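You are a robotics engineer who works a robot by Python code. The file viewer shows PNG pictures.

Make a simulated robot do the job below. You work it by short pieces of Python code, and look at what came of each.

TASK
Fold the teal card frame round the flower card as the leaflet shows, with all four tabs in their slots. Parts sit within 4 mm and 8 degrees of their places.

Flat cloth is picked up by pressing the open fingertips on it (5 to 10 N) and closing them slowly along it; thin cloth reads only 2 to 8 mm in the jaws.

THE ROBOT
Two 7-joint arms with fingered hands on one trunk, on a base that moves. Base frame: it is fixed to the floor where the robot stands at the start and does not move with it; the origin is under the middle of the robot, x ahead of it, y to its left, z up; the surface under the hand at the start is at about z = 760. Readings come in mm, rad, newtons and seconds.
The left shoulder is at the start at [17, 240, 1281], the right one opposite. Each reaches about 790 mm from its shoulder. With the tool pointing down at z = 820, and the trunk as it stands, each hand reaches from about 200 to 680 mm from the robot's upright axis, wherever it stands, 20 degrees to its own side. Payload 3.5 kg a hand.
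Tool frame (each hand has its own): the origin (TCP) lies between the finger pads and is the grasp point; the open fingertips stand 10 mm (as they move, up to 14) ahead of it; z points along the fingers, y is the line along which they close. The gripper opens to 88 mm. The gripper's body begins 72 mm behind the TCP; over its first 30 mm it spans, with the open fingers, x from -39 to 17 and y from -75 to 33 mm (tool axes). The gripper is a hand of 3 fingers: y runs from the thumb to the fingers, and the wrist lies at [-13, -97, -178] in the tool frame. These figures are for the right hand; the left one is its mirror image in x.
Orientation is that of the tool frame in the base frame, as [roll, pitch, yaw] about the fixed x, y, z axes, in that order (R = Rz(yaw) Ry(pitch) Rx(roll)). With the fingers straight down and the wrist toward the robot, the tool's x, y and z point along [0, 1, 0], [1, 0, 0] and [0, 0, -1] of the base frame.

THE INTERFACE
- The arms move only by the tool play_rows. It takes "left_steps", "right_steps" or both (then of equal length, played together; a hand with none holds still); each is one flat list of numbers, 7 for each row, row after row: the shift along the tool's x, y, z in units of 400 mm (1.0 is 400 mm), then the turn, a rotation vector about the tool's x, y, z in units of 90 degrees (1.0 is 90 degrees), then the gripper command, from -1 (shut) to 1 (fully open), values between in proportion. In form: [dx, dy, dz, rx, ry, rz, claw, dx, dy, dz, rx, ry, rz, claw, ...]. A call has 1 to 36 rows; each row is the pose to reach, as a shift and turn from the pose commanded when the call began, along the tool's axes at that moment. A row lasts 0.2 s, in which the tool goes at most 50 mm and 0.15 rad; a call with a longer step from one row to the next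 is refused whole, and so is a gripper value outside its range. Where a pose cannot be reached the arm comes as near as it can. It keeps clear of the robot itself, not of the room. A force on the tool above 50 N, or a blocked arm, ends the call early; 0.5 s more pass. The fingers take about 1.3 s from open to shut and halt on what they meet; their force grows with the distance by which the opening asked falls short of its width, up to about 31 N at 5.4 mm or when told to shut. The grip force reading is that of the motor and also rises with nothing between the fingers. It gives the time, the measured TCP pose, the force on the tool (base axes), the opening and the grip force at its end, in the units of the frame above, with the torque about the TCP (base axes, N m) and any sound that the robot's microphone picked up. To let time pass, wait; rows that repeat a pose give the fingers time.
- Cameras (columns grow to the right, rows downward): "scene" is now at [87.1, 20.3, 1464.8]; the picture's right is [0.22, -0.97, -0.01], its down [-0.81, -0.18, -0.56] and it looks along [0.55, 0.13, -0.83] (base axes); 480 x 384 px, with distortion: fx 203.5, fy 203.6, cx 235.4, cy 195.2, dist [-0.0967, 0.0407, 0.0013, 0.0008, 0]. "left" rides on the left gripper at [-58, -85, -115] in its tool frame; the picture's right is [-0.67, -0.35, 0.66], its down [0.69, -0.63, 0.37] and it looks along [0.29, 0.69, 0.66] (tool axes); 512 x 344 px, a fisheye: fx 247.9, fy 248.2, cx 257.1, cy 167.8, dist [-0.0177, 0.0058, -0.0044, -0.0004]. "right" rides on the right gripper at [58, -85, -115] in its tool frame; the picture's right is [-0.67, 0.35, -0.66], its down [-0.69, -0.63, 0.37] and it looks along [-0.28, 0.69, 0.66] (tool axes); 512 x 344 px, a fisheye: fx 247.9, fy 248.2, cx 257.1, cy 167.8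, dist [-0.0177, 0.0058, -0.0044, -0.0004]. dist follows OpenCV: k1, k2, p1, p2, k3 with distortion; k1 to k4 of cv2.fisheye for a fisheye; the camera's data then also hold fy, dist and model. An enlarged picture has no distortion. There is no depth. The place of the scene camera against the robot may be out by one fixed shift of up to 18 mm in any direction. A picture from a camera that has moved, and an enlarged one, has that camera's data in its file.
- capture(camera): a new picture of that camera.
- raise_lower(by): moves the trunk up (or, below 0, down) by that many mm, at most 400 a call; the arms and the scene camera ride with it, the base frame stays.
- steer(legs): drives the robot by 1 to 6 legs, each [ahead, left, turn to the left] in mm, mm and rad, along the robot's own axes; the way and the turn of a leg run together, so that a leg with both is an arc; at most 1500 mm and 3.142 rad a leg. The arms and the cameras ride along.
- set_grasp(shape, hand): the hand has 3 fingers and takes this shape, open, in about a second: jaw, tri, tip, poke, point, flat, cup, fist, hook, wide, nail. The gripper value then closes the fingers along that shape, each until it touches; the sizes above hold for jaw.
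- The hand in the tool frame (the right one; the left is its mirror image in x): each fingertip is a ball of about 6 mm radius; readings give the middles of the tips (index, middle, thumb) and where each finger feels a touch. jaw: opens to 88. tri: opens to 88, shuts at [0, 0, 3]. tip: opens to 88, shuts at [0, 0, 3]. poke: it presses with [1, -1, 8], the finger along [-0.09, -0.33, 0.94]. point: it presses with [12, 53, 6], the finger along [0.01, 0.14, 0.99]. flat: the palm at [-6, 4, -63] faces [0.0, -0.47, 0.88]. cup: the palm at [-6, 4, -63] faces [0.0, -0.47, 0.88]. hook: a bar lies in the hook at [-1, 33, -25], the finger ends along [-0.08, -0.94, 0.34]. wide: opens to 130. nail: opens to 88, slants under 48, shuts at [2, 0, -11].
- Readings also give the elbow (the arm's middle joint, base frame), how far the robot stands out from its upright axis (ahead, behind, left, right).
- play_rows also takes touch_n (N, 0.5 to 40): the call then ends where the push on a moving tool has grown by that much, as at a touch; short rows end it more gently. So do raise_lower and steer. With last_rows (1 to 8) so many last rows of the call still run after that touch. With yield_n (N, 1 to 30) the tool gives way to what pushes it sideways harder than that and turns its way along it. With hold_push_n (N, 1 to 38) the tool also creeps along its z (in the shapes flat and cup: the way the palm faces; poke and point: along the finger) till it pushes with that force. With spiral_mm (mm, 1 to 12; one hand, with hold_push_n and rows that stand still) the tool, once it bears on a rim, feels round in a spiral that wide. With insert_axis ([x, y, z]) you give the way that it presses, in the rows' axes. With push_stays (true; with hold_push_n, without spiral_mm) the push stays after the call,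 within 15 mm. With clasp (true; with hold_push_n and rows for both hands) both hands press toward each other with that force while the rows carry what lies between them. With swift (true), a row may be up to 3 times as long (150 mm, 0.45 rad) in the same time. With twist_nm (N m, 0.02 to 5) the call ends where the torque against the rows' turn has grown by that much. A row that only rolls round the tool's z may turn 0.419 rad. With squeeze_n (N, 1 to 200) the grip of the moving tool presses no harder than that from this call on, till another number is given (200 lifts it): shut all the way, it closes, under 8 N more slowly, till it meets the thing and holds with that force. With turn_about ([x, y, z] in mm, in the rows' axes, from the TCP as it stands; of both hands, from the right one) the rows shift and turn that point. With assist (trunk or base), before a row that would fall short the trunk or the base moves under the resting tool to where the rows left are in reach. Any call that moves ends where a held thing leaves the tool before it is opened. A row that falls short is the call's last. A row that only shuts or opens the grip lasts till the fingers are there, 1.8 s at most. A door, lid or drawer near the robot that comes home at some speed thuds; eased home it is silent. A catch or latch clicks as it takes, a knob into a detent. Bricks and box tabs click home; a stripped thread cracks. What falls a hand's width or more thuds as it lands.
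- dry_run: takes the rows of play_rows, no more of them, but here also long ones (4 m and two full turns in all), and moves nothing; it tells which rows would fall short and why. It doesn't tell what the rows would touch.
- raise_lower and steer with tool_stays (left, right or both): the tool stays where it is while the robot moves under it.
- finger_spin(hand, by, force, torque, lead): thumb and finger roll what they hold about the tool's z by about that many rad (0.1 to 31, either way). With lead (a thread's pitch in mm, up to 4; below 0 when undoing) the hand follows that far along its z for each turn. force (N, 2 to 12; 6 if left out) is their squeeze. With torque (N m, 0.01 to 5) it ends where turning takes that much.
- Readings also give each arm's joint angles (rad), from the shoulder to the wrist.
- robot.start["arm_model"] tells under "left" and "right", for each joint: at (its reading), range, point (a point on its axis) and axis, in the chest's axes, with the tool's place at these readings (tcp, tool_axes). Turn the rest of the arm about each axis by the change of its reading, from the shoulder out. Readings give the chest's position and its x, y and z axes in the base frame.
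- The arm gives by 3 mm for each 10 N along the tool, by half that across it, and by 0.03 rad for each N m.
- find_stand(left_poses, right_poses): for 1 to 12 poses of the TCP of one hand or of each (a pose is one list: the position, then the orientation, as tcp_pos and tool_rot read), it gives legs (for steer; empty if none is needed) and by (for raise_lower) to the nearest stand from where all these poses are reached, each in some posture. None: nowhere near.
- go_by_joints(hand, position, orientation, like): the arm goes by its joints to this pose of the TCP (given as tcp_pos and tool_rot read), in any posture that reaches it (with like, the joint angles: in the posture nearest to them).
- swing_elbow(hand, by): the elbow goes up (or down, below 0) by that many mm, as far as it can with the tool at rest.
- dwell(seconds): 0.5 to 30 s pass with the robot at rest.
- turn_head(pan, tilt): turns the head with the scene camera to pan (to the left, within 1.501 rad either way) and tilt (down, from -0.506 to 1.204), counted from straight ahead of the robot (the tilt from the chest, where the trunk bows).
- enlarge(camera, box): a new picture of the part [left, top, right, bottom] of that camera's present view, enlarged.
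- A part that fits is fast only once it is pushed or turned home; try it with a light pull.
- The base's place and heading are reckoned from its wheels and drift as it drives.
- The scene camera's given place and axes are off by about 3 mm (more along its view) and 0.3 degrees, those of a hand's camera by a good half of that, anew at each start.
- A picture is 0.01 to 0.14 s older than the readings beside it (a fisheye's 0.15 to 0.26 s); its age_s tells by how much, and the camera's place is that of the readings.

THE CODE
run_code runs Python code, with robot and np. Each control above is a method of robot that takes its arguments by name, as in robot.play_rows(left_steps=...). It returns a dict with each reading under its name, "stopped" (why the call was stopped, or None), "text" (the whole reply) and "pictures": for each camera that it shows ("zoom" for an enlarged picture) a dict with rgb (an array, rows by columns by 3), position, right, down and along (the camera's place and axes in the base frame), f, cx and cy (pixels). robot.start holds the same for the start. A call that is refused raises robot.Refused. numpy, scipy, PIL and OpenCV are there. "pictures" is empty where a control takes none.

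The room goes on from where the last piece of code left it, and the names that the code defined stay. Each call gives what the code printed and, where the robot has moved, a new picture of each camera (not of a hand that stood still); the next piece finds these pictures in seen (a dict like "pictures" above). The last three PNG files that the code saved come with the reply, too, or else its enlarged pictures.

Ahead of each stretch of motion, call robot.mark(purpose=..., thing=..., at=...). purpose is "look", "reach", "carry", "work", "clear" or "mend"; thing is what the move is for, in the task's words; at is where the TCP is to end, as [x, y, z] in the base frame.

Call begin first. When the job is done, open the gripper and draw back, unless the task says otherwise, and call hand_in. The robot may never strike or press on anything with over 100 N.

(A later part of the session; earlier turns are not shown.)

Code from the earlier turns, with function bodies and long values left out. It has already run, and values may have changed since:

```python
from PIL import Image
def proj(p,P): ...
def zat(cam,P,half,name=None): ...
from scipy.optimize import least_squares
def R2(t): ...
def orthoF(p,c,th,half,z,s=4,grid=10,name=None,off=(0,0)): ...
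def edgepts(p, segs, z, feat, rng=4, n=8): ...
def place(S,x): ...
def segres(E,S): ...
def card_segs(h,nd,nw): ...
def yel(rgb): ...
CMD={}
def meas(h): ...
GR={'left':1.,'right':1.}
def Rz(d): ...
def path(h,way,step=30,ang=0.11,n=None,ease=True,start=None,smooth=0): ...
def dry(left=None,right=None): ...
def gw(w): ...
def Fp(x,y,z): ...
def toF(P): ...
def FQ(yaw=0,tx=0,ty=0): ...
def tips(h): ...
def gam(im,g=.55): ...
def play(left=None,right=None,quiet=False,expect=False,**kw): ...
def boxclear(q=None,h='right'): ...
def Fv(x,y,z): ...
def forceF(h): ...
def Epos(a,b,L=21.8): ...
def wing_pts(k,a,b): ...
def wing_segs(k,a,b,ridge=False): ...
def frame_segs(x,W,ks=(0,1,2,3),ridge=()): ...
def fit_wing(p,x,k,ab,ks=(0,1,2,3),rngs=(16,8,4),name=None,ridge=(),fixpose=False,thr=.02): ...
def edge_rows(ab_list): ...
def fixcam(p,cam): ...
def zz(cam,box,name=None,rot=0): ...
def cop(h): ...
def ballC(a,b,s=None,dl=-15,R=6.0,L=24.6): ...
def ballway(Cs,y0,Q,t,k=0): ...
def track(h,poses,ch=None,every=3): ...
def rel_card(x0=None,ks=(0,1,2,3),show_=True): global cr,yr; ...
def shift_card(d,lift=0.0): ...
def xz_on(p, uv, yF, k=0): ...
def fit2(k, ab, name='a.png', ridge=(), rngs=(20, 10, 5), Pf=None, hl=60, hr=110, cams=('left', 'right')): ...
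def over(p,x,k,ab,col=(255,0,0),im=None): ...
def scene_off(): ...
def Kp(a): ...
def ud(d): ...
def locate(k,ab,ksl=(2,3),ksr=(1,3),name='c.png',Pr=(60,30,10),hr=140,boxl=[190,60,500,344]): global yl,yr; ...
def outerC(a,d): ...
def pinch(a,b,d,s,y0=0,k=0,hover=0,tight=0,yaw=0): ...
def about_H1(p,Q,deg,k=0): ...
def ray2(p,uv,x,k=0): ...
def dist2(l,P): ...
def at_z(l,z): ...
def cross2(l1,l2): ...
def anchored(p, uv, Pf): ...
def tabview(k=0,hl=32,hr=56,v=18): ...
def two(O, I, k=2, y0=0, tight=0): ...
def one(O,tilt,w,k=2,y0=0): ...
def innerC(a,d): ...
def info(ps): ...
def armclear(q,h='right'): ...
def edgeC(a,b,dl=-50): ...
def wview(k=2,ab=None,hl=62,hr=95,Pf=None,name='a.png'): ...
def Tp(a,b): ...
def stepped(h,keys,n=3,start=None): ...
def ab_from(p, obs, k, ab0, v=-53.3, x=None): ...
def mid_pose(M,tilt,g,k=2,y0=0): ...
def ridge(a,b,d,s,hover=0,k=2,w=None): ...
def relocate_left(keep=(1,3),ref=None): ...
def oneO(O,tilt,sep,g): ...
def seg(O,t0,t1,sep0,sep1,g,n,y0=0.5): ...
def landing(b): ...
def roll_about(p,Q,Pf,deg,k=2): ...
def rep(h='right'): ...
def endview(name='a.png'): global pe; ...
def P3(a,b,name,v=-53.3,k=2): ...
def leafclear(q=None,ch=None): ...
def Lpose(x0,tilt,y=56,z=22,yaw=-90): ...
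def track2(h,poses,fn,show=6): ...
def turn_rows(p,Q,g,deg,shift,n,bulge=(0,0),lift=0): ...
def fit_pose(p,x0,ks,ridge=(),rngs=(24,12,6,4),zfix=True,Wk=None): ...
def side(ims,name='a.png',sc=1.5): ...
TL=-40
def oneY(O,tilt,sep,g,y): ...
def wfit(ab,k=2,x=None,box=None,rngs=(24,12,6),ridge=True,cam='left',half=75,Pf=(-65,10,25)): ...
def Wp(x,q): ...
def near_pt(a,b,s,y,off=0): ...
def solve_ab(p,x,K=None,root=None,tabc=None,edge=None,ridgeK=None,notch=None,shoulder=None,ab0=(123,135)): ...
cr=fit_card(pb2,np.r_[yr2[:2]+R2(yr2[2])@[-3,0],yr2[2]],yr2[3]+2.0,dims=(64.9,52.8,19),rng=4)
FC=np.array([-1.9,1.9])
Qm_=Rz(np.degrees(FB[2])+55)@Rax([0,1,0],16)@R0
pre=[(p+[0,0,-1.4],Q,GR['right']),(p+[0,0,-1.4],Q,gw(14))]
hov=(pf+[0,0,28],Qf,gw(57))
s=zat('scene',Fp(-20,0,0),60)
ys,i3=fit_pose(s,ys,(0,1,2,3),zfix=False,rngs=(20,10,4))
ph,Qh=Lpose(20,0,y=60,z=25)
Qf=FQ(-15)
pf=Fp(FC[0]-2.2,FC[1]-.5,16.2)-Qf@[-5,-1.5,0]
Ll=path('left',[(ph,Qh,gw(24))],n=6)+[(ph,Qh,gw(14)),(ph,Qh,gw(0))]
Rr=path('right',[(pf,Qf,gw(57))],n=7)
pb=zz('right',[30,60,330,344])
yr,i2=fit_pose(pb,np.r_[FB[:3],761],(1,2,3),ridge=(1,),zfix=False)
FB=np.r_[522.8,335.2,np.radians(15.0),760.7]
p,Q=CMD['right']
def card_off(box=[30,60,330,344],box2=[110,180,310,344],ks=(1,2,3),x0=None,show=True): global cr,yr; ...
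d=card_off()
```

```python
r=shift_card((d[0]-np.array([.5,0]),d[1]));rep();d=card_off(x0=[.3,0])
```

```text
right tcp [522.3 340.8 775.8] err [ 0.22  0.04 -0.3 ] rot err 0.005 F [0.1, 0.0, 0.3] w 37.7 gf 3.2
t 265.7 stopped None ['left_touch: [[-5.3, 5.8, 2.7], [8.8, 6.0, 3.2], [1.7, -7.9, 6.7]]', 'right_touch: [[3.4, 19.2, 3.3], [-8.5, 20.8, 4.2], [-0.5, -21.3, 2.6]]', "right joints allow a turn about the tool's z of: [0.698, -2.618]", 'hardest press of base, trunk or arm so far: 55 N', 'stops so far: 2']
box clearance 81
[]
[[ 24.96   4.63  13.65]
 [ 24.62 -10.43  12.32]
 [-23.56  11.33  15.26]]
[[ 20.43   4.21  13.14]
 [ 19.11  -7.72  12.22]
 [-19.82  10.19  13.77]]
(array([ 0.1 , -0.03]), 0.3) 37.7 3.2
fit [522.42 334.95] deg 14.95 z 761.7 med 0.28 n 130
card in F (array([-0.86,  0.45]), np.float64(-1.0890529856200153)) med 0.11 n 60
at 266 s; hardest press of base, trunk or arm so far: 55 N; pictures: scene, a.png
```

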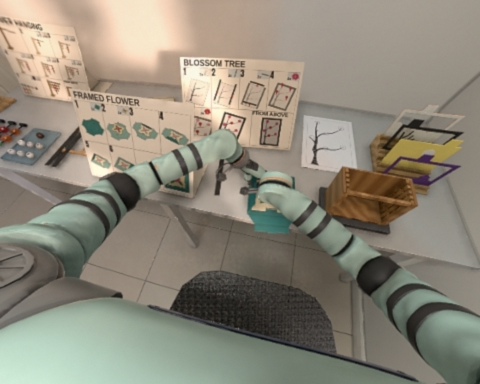

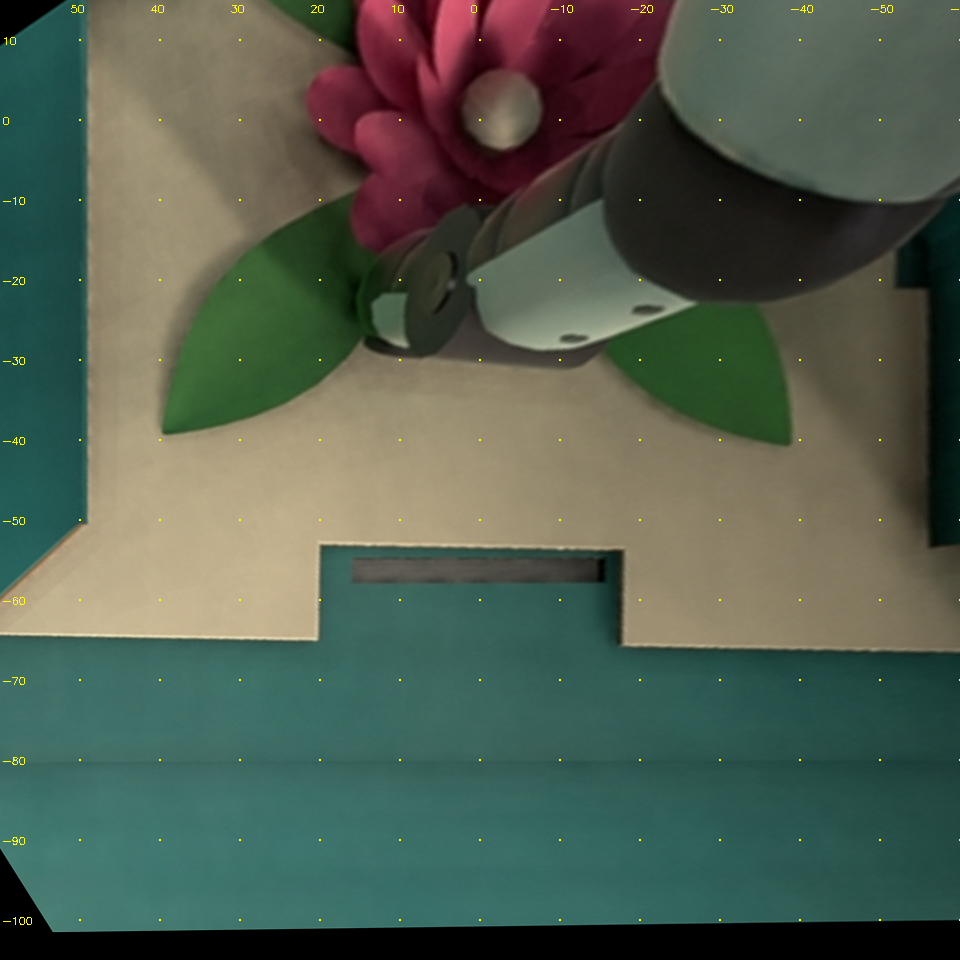

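```python
p,Q=CMD['right'];pm=meas('right')[0];c=np.r_[cr[:2],pm[2]];R_=Rz(-d[1])
pn=c+R_@(pm-c)-Fv(d[0][0]-.5,d[0][1],1.2)+(p-pm)
r=play(right=path('right',[(pn,R_@Q)],n=3)+[(pn,R_@Q,GR['right'])]);rep();d=card_off(x0=[.3,0])
```

```text
right tcp [525.1 340.7 773.7] err [ 1.7   0.01 -1.2 ] rot err 0.004 F [-0.5, -0.2, 0.6] w 36.9 gf 3.0
t 266.6 stopped None ['left_touch: [[-5.6, 5.7, 2.3], [8.5, 5.8, 2.8], [0.4, -6.5, 5.9]]', 'right_touch: [[3.1, 19.5, 2.5], [-9.6, 20.4, 4.2], [-1.6, -21.7, 2.7]]', "right joints allow a turn about the tool's z of: [0.698, -2.618]", 'hardest press of base, trunk or arm so far: 55 N', 'stops so far: 2']
box clearance 78
[]
[[ 27.38   3.96  10.98]
 [ 27.63 -10.76  10.3 ]
 [-22.76   9.87  10.6 ]]
[[ 23.36   3.43  11.87]
 [ 21.44  -9.15  10.17]
 [-17.86   7.95  11.52]]
(array([-0.53, -0.06]), 0.6) 36.9 3.0
fit [524.43 335.57] deg 15.18 z 763.6 med 0.24 n 130
card in F (array([ 0.29, -0.02]), np.float64(0.4625816533384828)) med 0.10 n 60
at 267 s; hardest press of base, trunk or arm so far: 55 N; pictures: scene, a.png
```

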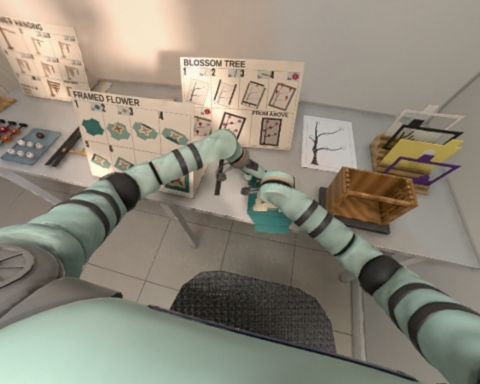

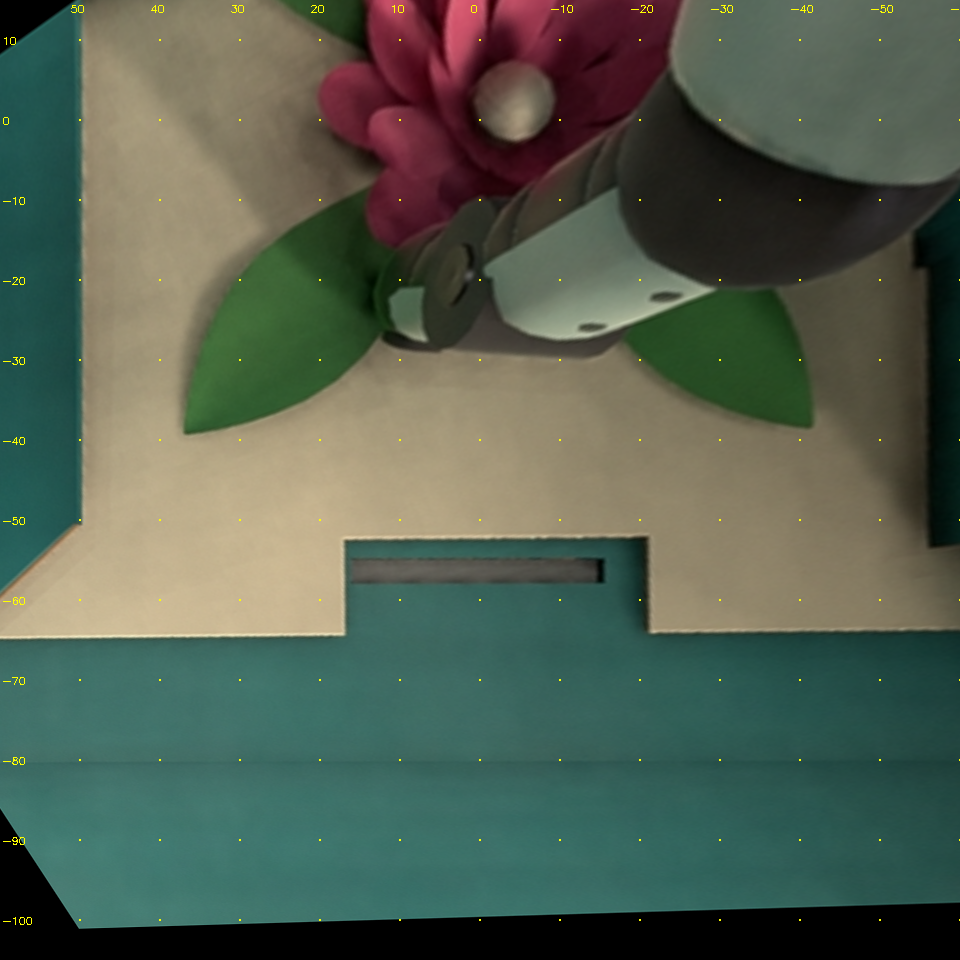

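```python
FB=np.r_[523.2,335.2,np.radians(15.1),760.7]
p,Q=CMD['right']
pre=[(p,Q,gw(52))]
e=oneO((130,-15.5),TL,53,gw(40))
Rr=pre+path('right',[(p+[0,0,26],Q,gw(52)),(Fp(-45,0,52),FQ(-8,ty=-14),gw(44)),oneO((135,24),-34,53,gw(40)),oneO((153,4),TL,53,gw(40))],n=17,smooth=.6,start=pre[-1],ease=False)
Rr+=path('right',[oneO((152,-4),TL,53,gw(40)),oneO((145,-11),TL,53,gw(40)),e],n=6,smooth=.1,start=Rr[-1],ease=False)
for x in Rr[::2]+Rr[-1:]: print(toF(x[0]).round(),toF(x[0]+x[1]@[0,-((x[2]+1)*22+6.5),3]).round(),toF(x[0]+x[1]@[0,((x[2]+1)*22+6.5),3]).round())
track2('right',Rr,boxclear);d_=dry(right=Rr)
```

```text
[ 2.  5. 16.] [-30.  12.  12.] [33. -2. 12.]
[-2.  5. 38.] [-34.  12.  34.] [30. -2. 35.]
[-17.   3.  46.] [-47.   9.  40.] [14. -3. 46.]
[-34.   1.  50.] [-62.   6.  41.] [-5. -3. 52.]
[-52.   0.  51.] [-78.   4.  40.] [-24.  -3.  55.]
[-70.   0.  48.] [-95.   3.  35.] [-44.  -2.  55.]
[-89.   1.  45.] [-112.    2.   30.] [-63.  -1.  55.]
[-107.    1.   42.] [-128.    1.   25.] [-83.   0.  54.]
[-125.    1.   32.] [-145.    1.   13.] [-102.    1.   45.]
[-134.    1.   18.] [-152.    1.   -2.] [-112.    1.   33.]
[-127.    1.    9.] [-146.    1.  -10.] [-105.    1.   24.]
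[-117.    1.    5.] [-135.    1.  -14.] [-95.   1.  20.]
[-112.    1.    4.] [-130.    1.  -16.] [-89.   1.  19.]
right clear [ 79.  96. 132. 161. 194. 198. 186.] min 79 margin 0.51 err 0.0 [ 0.44  0.44 -1.43  1.81 -0.52 -1.62  2.17]
every row is in reach
right fingertips at the last pose, as now bent (base frame): [[434.0, 317.0, 775.0], [440.0, 303.0, 776.0], [398.0, 301.0, 743.0]]
at 267 s; hardest press of base, trunk or arm so far: 55 N; pictures: scene
```

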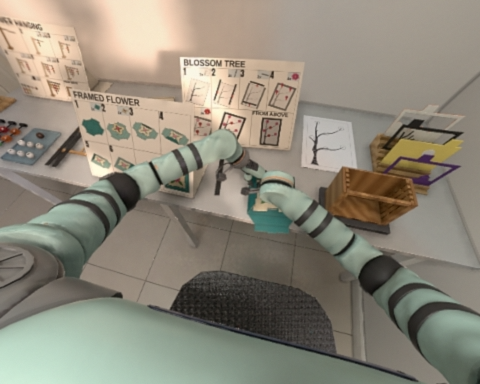

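```python
robot.mark(purpose='reach',thing='right wing of the teal card frame',at=list(Rr[-1][0]))
r=play(right=Rr,squeeze_n=6);rep()
pa=zz('left',[180,0,450,300]);pb=zz('right',[130,70,320,300])
yl,i1=fit_pose(pa,np.r_[FB[:3]+[2,3,0],766],(1,2,3),ridge=(1,),zfix=False,rngs=(20,10,4))
yr,i2=fit_pose(pb,np.r_[FB[:3],761.5],(1,2,3),zfix=False,rngs=(14,8,4))
side([i1,i2])
```

```text
right tcp [415.9 307.6 762.9] err [ 0.73  0.51 -0.33] rot err 0.003 F [-0.4, -0.4, -0.9] w 40.2 gf 0.1
t 272.7 stopped None ['left_touch: [[-4.9, 5.2, 3.4], [9.7, 5.6, 3.4], [1.1, -8.2, 6.2]]', "right joints allow a turn about the tool's z of: [1.222, -2.793]", 'hardest press of base, trunk or arm so far: 55 N', 'stops so far: 2']
box clearance 186
[]
[[ -88.59    6.27   18.27]
 [ -87.62   -8.54   17.56]
 [-129.58    1.83  -16.27]]
[]
(array([-0.49, -0.28]), -0.9) 40.2 0.1
fit [526.3  336.83] deg 15.22 z 764.2 med 0.34 n 125
fit [523.65 334.97] deg 15.48 z 762.1 med 0.53 n 137
at 273 s; hardest press of base, trunk or arm so far: 55 N; pictures: scene, right, a.png
```

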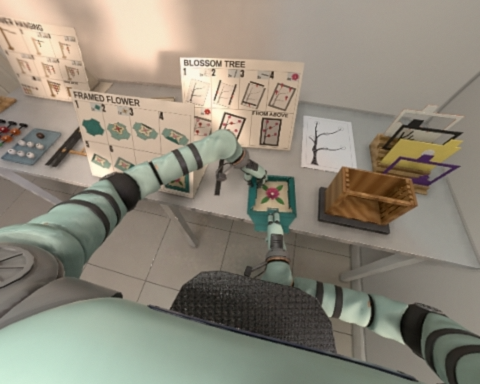

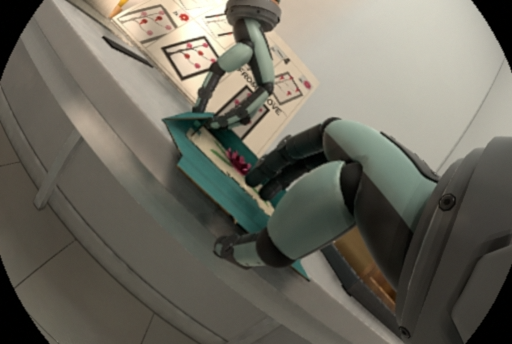

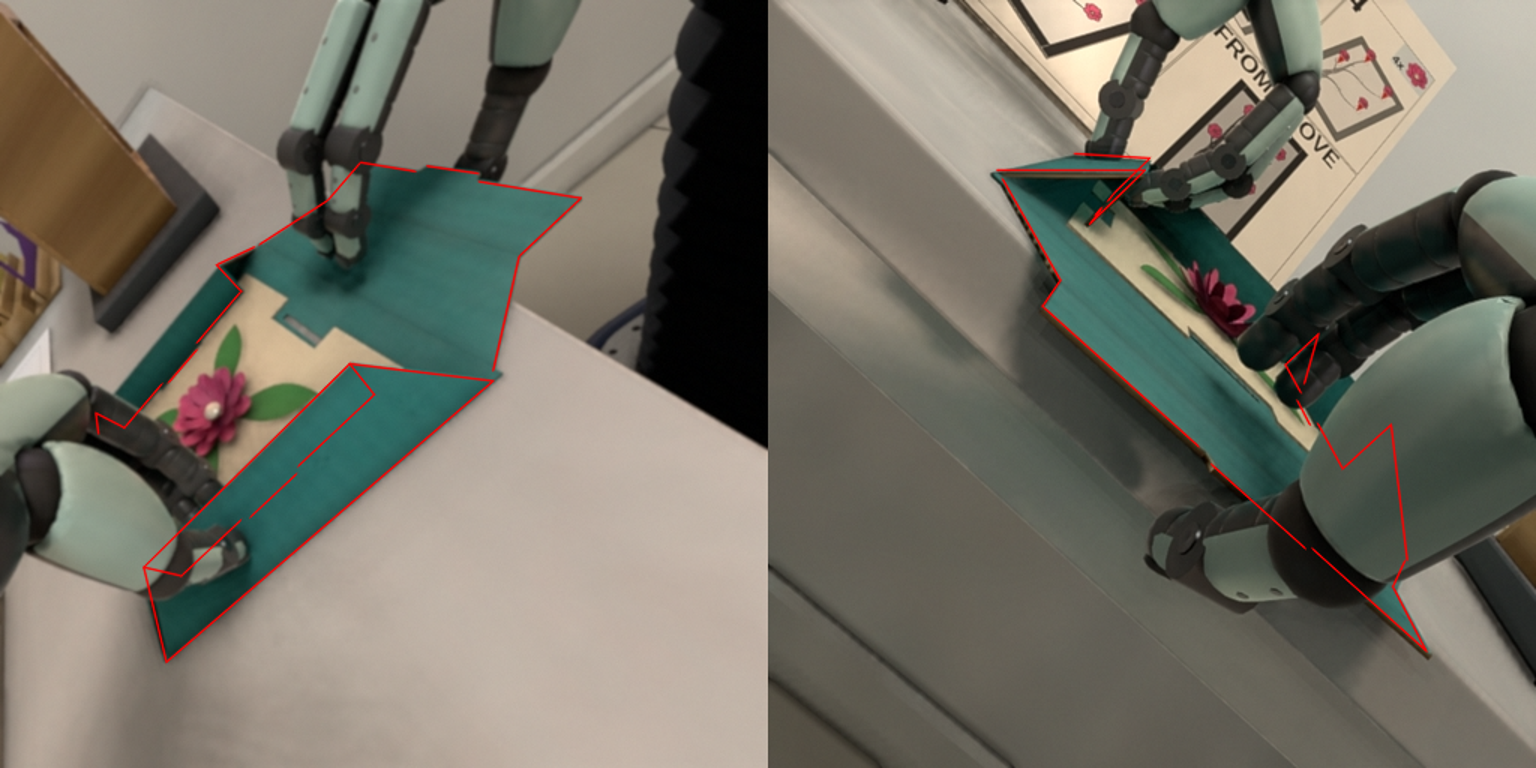

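```python
FB=np.r_[523.5,335.1,np.radians(15.25),760.7]
way2=[(ballC(10,2,17),-40,40),(ballC(28,3,15),-40,40),(ballC(48,3,10),-40,40),(ballC(68,2,4),-41,40),(outerC(88,2),-44,40),(outerC(108,5.5),-48,37),(np.array([69.6,25.0]),-52.8,32)]
keys=[oneY(O_,t,w+12.5,gw(w),-.7) for O_,t,w in way2]
Rr=path('right',keys,n=22,smooth=.1)
track2('right',Rr,boxclear)
robot.mark(purpose='work',thing='right wing of the teal card frame',at=list(Rr[-1][0]))
r=play(right=Rr,squeeze_n=6);rep()
ab,i1=wfit([126,2],ridge=False,half=90,Pf=(-60,10,32))
pz=zat('left',Fp(-50,5,45),45);pzr=zat('right',Fp(-50,0,45),60);T=tips('right')
print(proj(pz,[Fp(*t) for t in T])*2,proj(pzr,[Fp(*t) for t in T])*2)
Image.fromarray(gam(pz['rgb'],.7)).resize((1024,1024),Image.BICUBIC).save('a.png');Image.fromarray(gam(pzr['rgb'],.6)).resize((1024,1024),Image.BICUBIC).save('b.png')
```

```text
right clear [186. 186. 183. 172. 161. 157. 156. 155. 155.] min 155 margin 0.58 err 0.0 [ 0.53  0.42 -1.41  1.71 -0.66 -1.6   2.26]
right tcp [466.4 319.3 802.8] err [-0.55 -0.69 -1.14] rot err 0.010 F [-0.9, -0.4, 1.8] w 32.1 gf 0.1
t 277.5 stopped None ['left_touch: [[-4.6, 5.6, 3.3], [9.3, 4.8, 3.5], [1.2, -7.5, 6.5]]', 'right_touch: [-, -, [3.4, -25.4, 10.1]]', "right joints allow a turn about the tool's z of: [1.222, -2.618]", 'hardest press of base, trunk or arm so far: 55 N', 'stops so far: 2']
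box clearance 154
[]
[[-43.83   4.12  59.01]
 [-42.5   -9.28  58.22]
 [-70.89  -1.75  23.85]]
[[-66.76   3.05  17.1 ]]
(array([-0.97, -0.15]), 1.8) 32.1 0.1
left H1 127.8 H2 -0.1 med 0.56 n 44 tab [44.01 47.15]
[[294.89 519.26]
 [217.15 486.53]
 [794.17 512.13]] [[587.78 291.5 ]
 [679.35 397.17]
 [416.18 765.25]]
at 278 s; hardest press of base, trunk or arm so far: 55 N; pictures: scene, right, a.png, b.png
```

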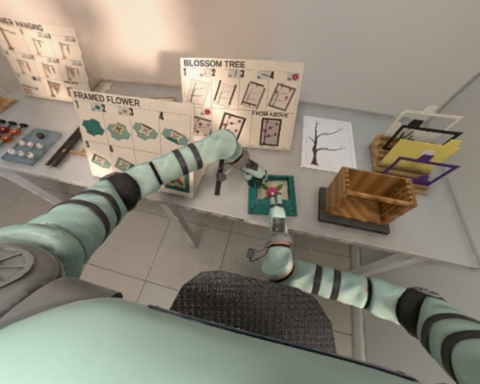

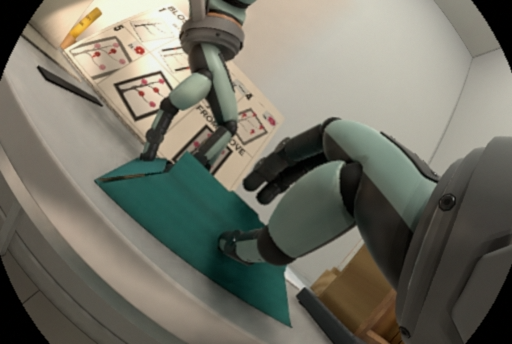

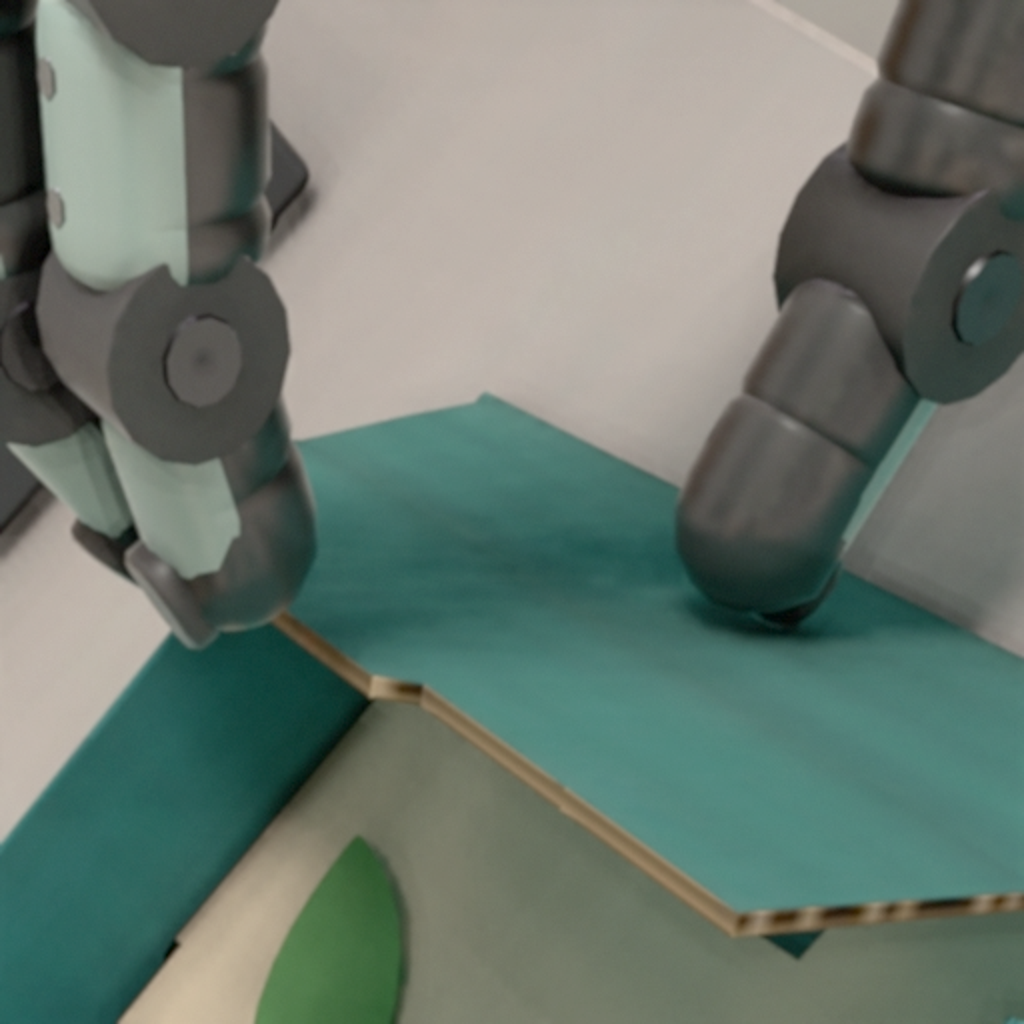

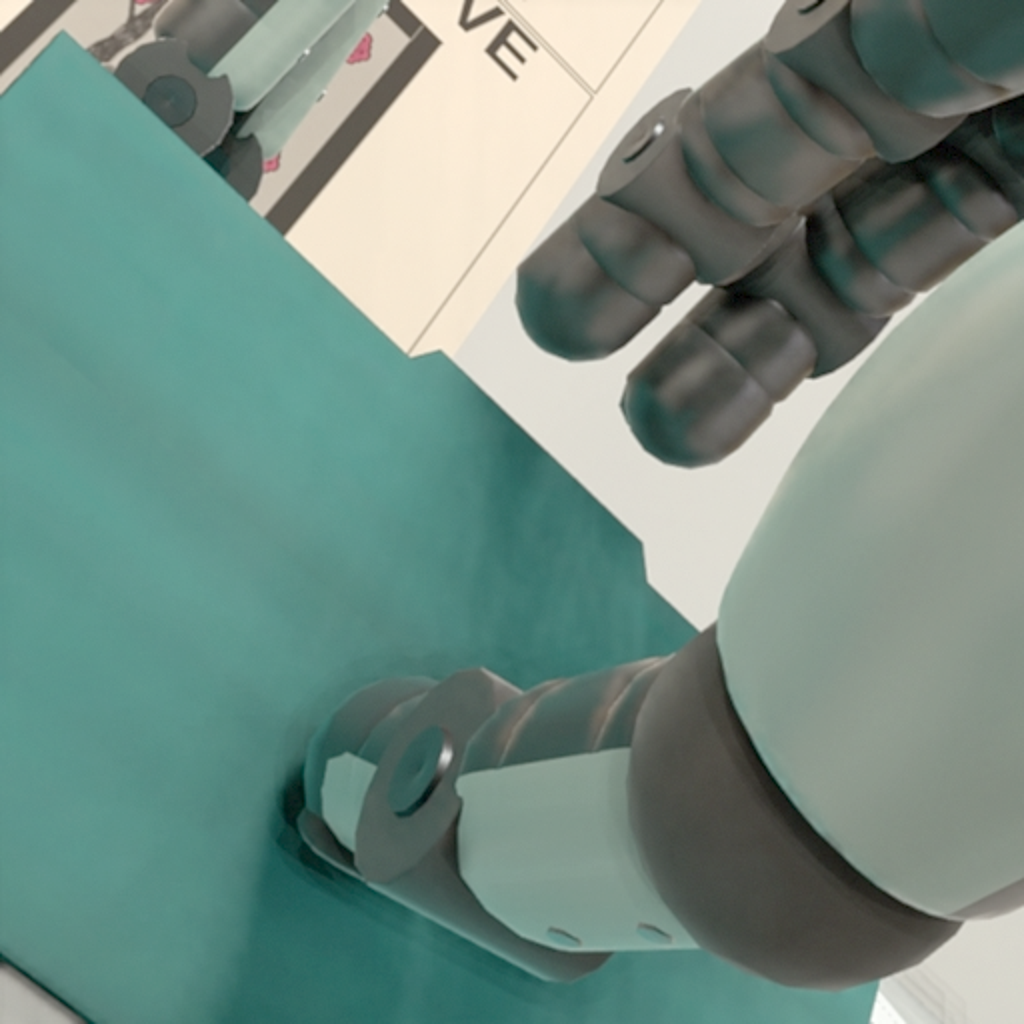

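```python
k2=oneY(np.array([69.3,25.2]),-52.8,38.5,gw(22.5),.3)
th=np.array([-67.9,0,28.9])
Rr=path('right',[k2],n=3,ease=False)+[k2]
for a in np.r_[.06,.15,.26,.37,.48,.59,.70,.80,.89,.96,1]:
    p1,Q1=roll_about(k2[0],k2[1],th,47*a);Rr.append((p1+Fv(-1.0,0,-1.5)*a,Q1,k2[2]))
info([Rr[-1]]);track2('right',Rr,boxclear)
try: r=play(right=Rr,squeeze_n=4)
except RuntimeError as e: print(e)
rep()
ab,i1=wfit([119,76],ridge=False,half=70,Pf=(-55,15,28));side([i1],sc=2)
```

```text
[-53.71   1.3   30.83] tilt -6 w 22.5
right clear [156. 157. 156. 149. 141. 130. 113. 104. 104.] min 104 margin 0.62 err 0.0 [ 0.63  0.37 -1.04  1.86  0.47 -1.7   1.67]
right tcp [465.8 320.4 800.7] err [-0.81 -0.54  0.24] rot err 0.010 F [-0.5, -0.3, 0.7] w 21.9 gf 0.1
t 279.9 stopped stopped in row 8 (right hand): the held thing left the tool; the commanded pose is now the measured one ['left_touch: [[-4.9, 5.7, 2.9], [9.7, 5.7, 2.7], [2.4, -7.4, 5.9]]', 'right_touch: [-, [-6.2, 16.1, 10.2], -]', "right joints allow a turn about the tool's z of: [1.047, -2.793]", 'hardest press of base, trunk or arm so far: 55 N', 'stops so far: 2', 'stopped in row 8 (right hand): the held thing left the tool; the commanded pose is now the measured one']
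box clearance 153
STOP: stopped in row 8 (right hand): the held thing left the tool; the commanded pose is now the measured one
[]
[[-45.7    5.3   51.74]
 [-45.61  -8.3   50.82]
 [-69.8    1.89  26.35]]
[[-41.04  -5.2   45.9 ]]
(array([-0.56, -0.16]), 0.7) 21.9 0.1
left H1 126.7 H2 66.8 med 0.34 n 26 tab [35.64 22.32]
at 280 s; hardest press of base, trunk or arm so far: 55 N; pictures: scene, right, a.png
```

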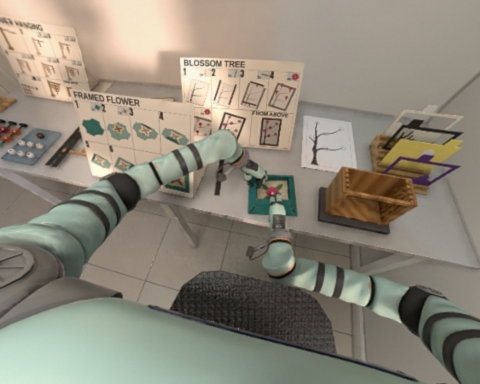

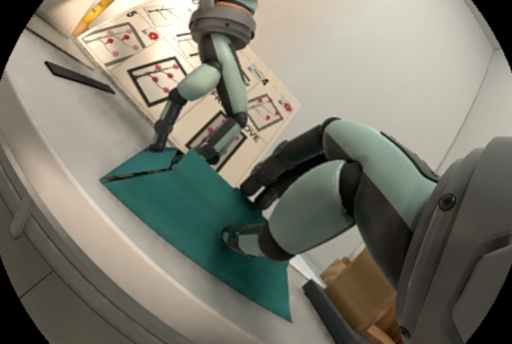

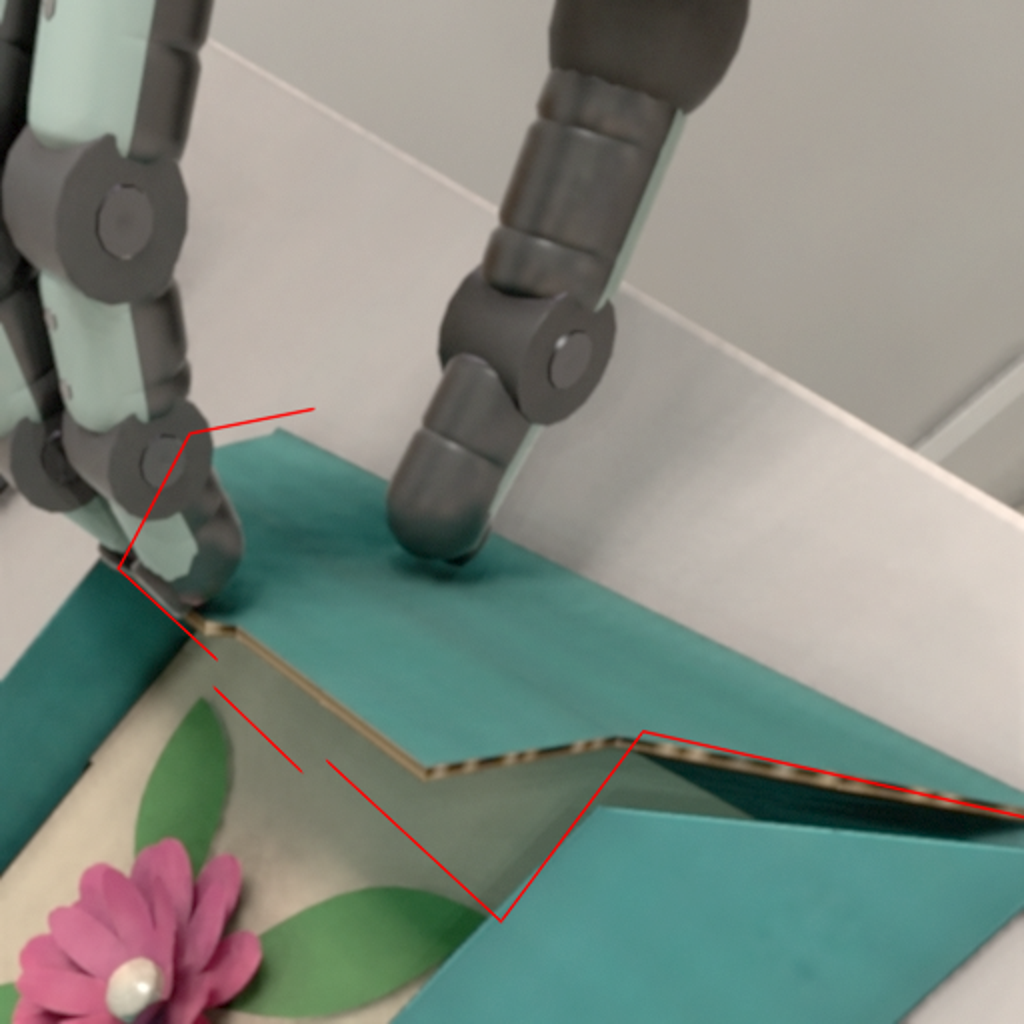

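```python
ab,i1=wfit([129,2],ridge=False,half=70,Pf=(-55,15,28))
pz=zat('left',Fp(-43,5,47),18);pzr=zat('right',Fp(-43,0,47),28)
side([gam(pz['rgb'],.65),gam(pzr['rgb'],.55)],sc=1.8);info([(*CMD['right'],GR['right'])])
```

```text
left H1 126.6 H2 13.1 med 0.37 n 38 tab [40.81 43.99]
    [-59.53   0.99  41.3 ] tilt -46 w 22.5
at 280 s; hardest press of base, trunk or arm so far: 55 N; pictures: a.png
```

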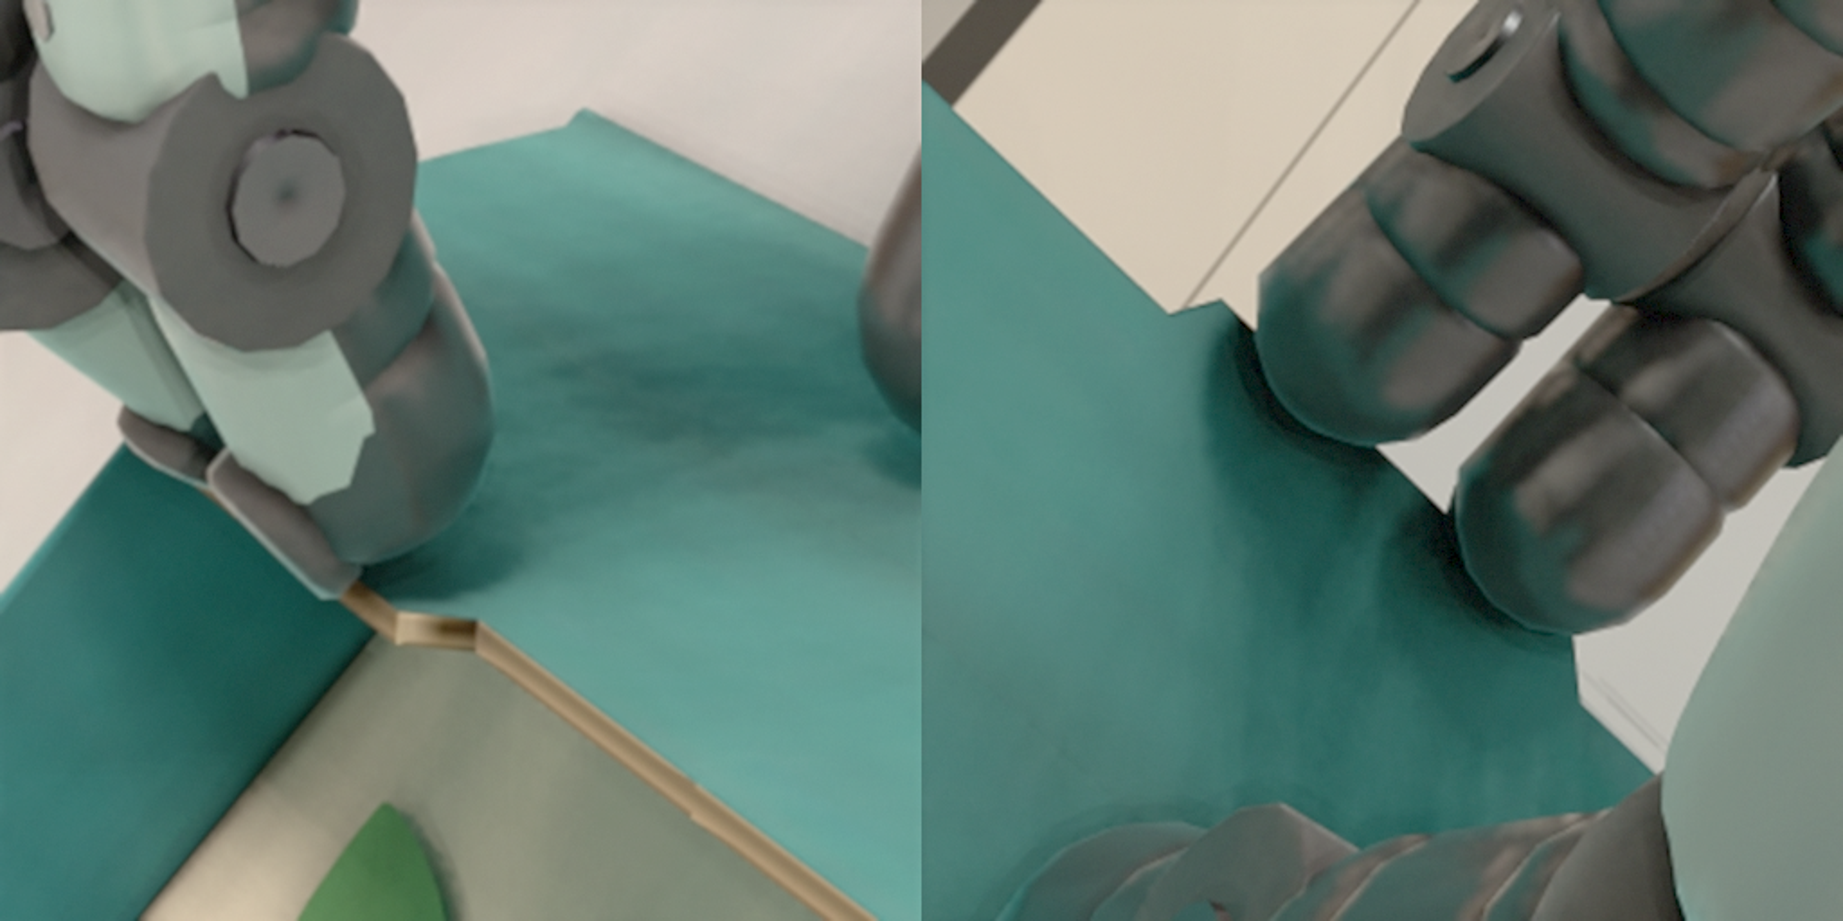

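```python
p,Q=CMD['right'];g=GR['right'];th=np.array([-68.6,0,27.6])
Rr=[]
for a in np.r_[.08,.2,.33,.46,.59,.72,.84,.94,1]:
    p1,Q1=roll_about(p,Q,th,39*a);Rr.append((p1+Fv(-.6,0,-1.4)*a,Q1,g))
info([Rr[-1]])
try: r=play(right=Rr,squeeze_n=4)
except RuntimeError as e: print(e)
rep()
ab,i1=wfit([122,70],ridge=False,half=70,Pf=(-55,15,28));side([i1],sc=2)
```

```text
[-53.53   0.99  31.14] tilt -7 w 22.5
right tcp [472.1 322.8 789.4] err [ 0.51  0.82 -1.14] rot err 0.008 F [-0.3, 0.3, 1.7] w 22.3 gf 0.0
t 282.0 stopped None ['left_touch: [[-5.0, 5.6, 3.8], [10.7, 4.9, 3.4], [1.9, -7.8, 6.3]]', 'right_touch: [-, [-6.4, 16.1, 9.5], -]', "right joints allow a turn about the tool's z of: [0.873, -1.396]", 'hardest press of base, trunk or arm so far: 55 N', 'stops so far: 2']
box clearance 108
[]
[[-35.53   6.04  29.5 ]
 [-35.96  -7.56  28.73]
 [-70.18   2.47  24.74]]
[[-35.57  -4.66  22.73]]
(array([-0.21,  0.37]), 1.7) 22.3 0.0
left H1 141.1 H2 7.0 med 0.36 n 34 tab [32.53 35.17]
at 282 s; hardest press of base, trunk or arm so far: 55 N; pictures: scene, right, a.png
```

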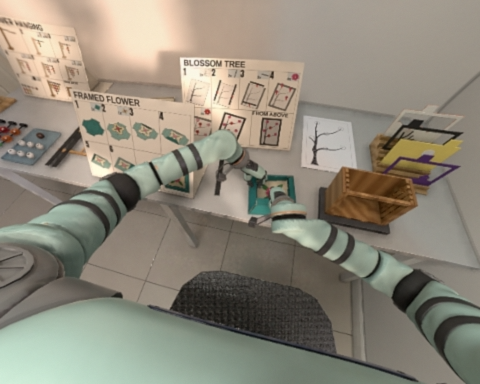

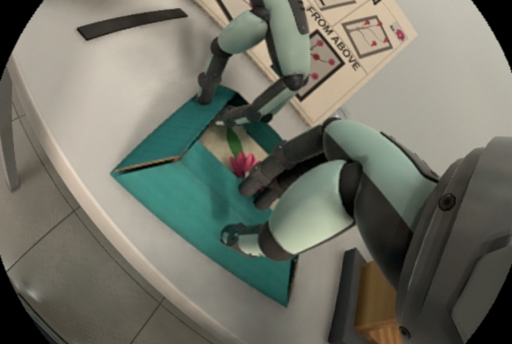

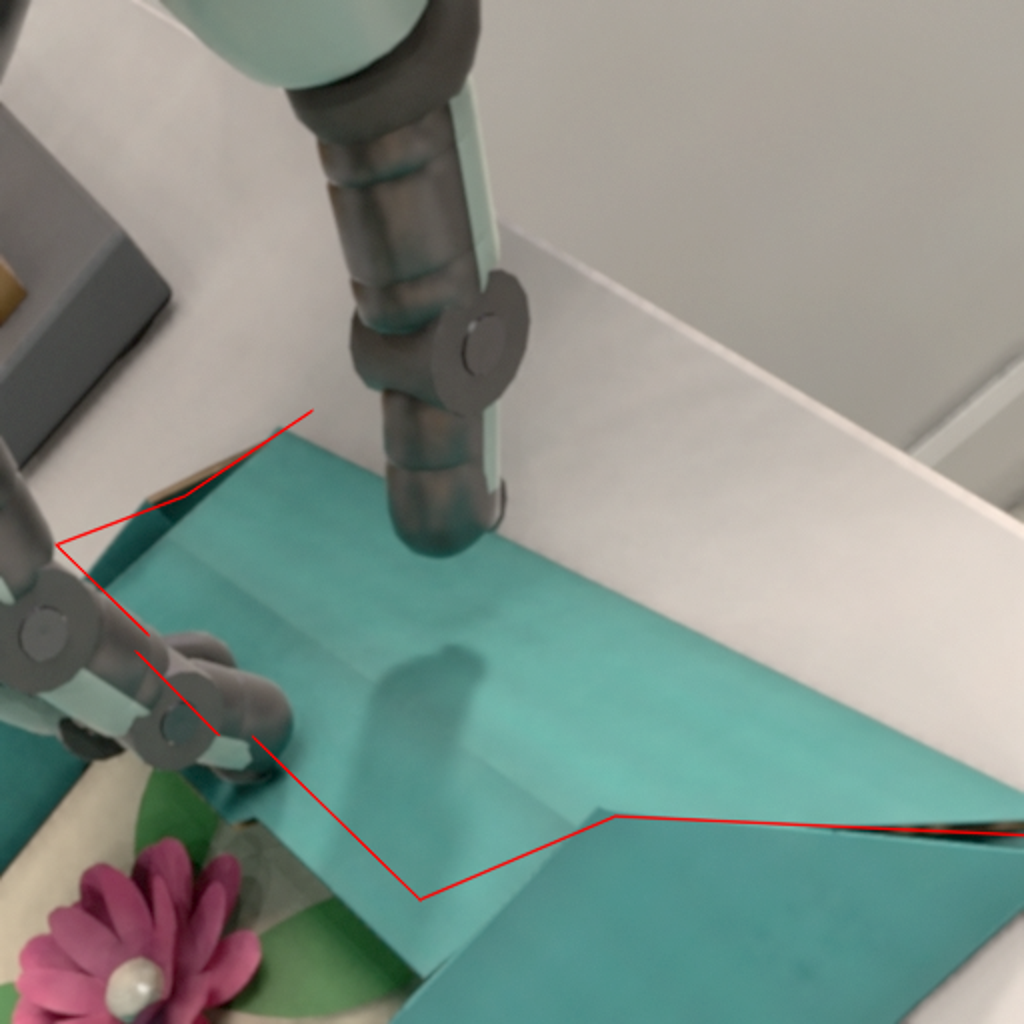

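```python
kA=oneY(np.array([66.0,21.8]),-35.5,45,gw(32.5),0)
Rr=path('right',[kA],n=8)
robot.mark(purpose='mend',thing='right wing of the teal card frame',at=list(kA[0]))
try: r=play(right=Rr,squeeze_n=4)
except RuntimeError as e: print(e)
rep()
ab,i1=wfit([138,6],ridge=False,half=70,Pf=(-55,15,28))
pz=zat('left',Fp(-45,5,36),42);pzr=zat('right',Fp(-45,0,36),56);T=tips('right')
print(proj(pz,[Fp(*t) for t in T])*2,proj(pzr,[Fp(*t) for t in T])*2)
Image.fromarray(gam(pz['rgb'],.7)).resize((1024,1024),Image.BICUBIC).save('a.png');Image.fromarray(gam(pzr['rgb'],.6)).resize((1024,1024),Image.BICUBIC).save('b.png')
```

```text
right tcp [476.7 322.5 795.1] err [ 1.15 -0.56 -1.61] rot err 0.007 F [-0.2, 0.3, 0.8] w 31.3 gf 0.0
t 284.6 stopped None ['left_touch: [[-4.6, 6.6, 3.0], [9.6, 4.6, 3.5], [1.5, -8.1, 6.4]]', 'right_touch: [-, -, [3.3, -26.2, 9.9]]', "right joints allow a turn about the tool's z of: [1.047, -2.967]", 'hardest press of base, trunk or arm so far: 55 N', 'stops so far: 2']
box clearance 139
[]
[[-28.34   3.91  45.54]
 [-27.53  -9.8   47.35]
 [-64.83   0.05  19.73]]
[[-64.06   3.49  12.44]]
(array([-0.11,  0.34]), 0.8) 31.3 0.0
left H1 139.4 H2 5.7 med 0.60 n 52 tab [33.84 36.95]
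[[214.44 675.8 ]
 [113.67 591.29]
 [792.97 453.58]] [[568.97 255.12]
 [696.43 346.51]
 [363.72 748.29]]
at 285 s; hardest press of base, trunk or arm so far: 55 N; pictures: scene, right, a.png, b.png
```

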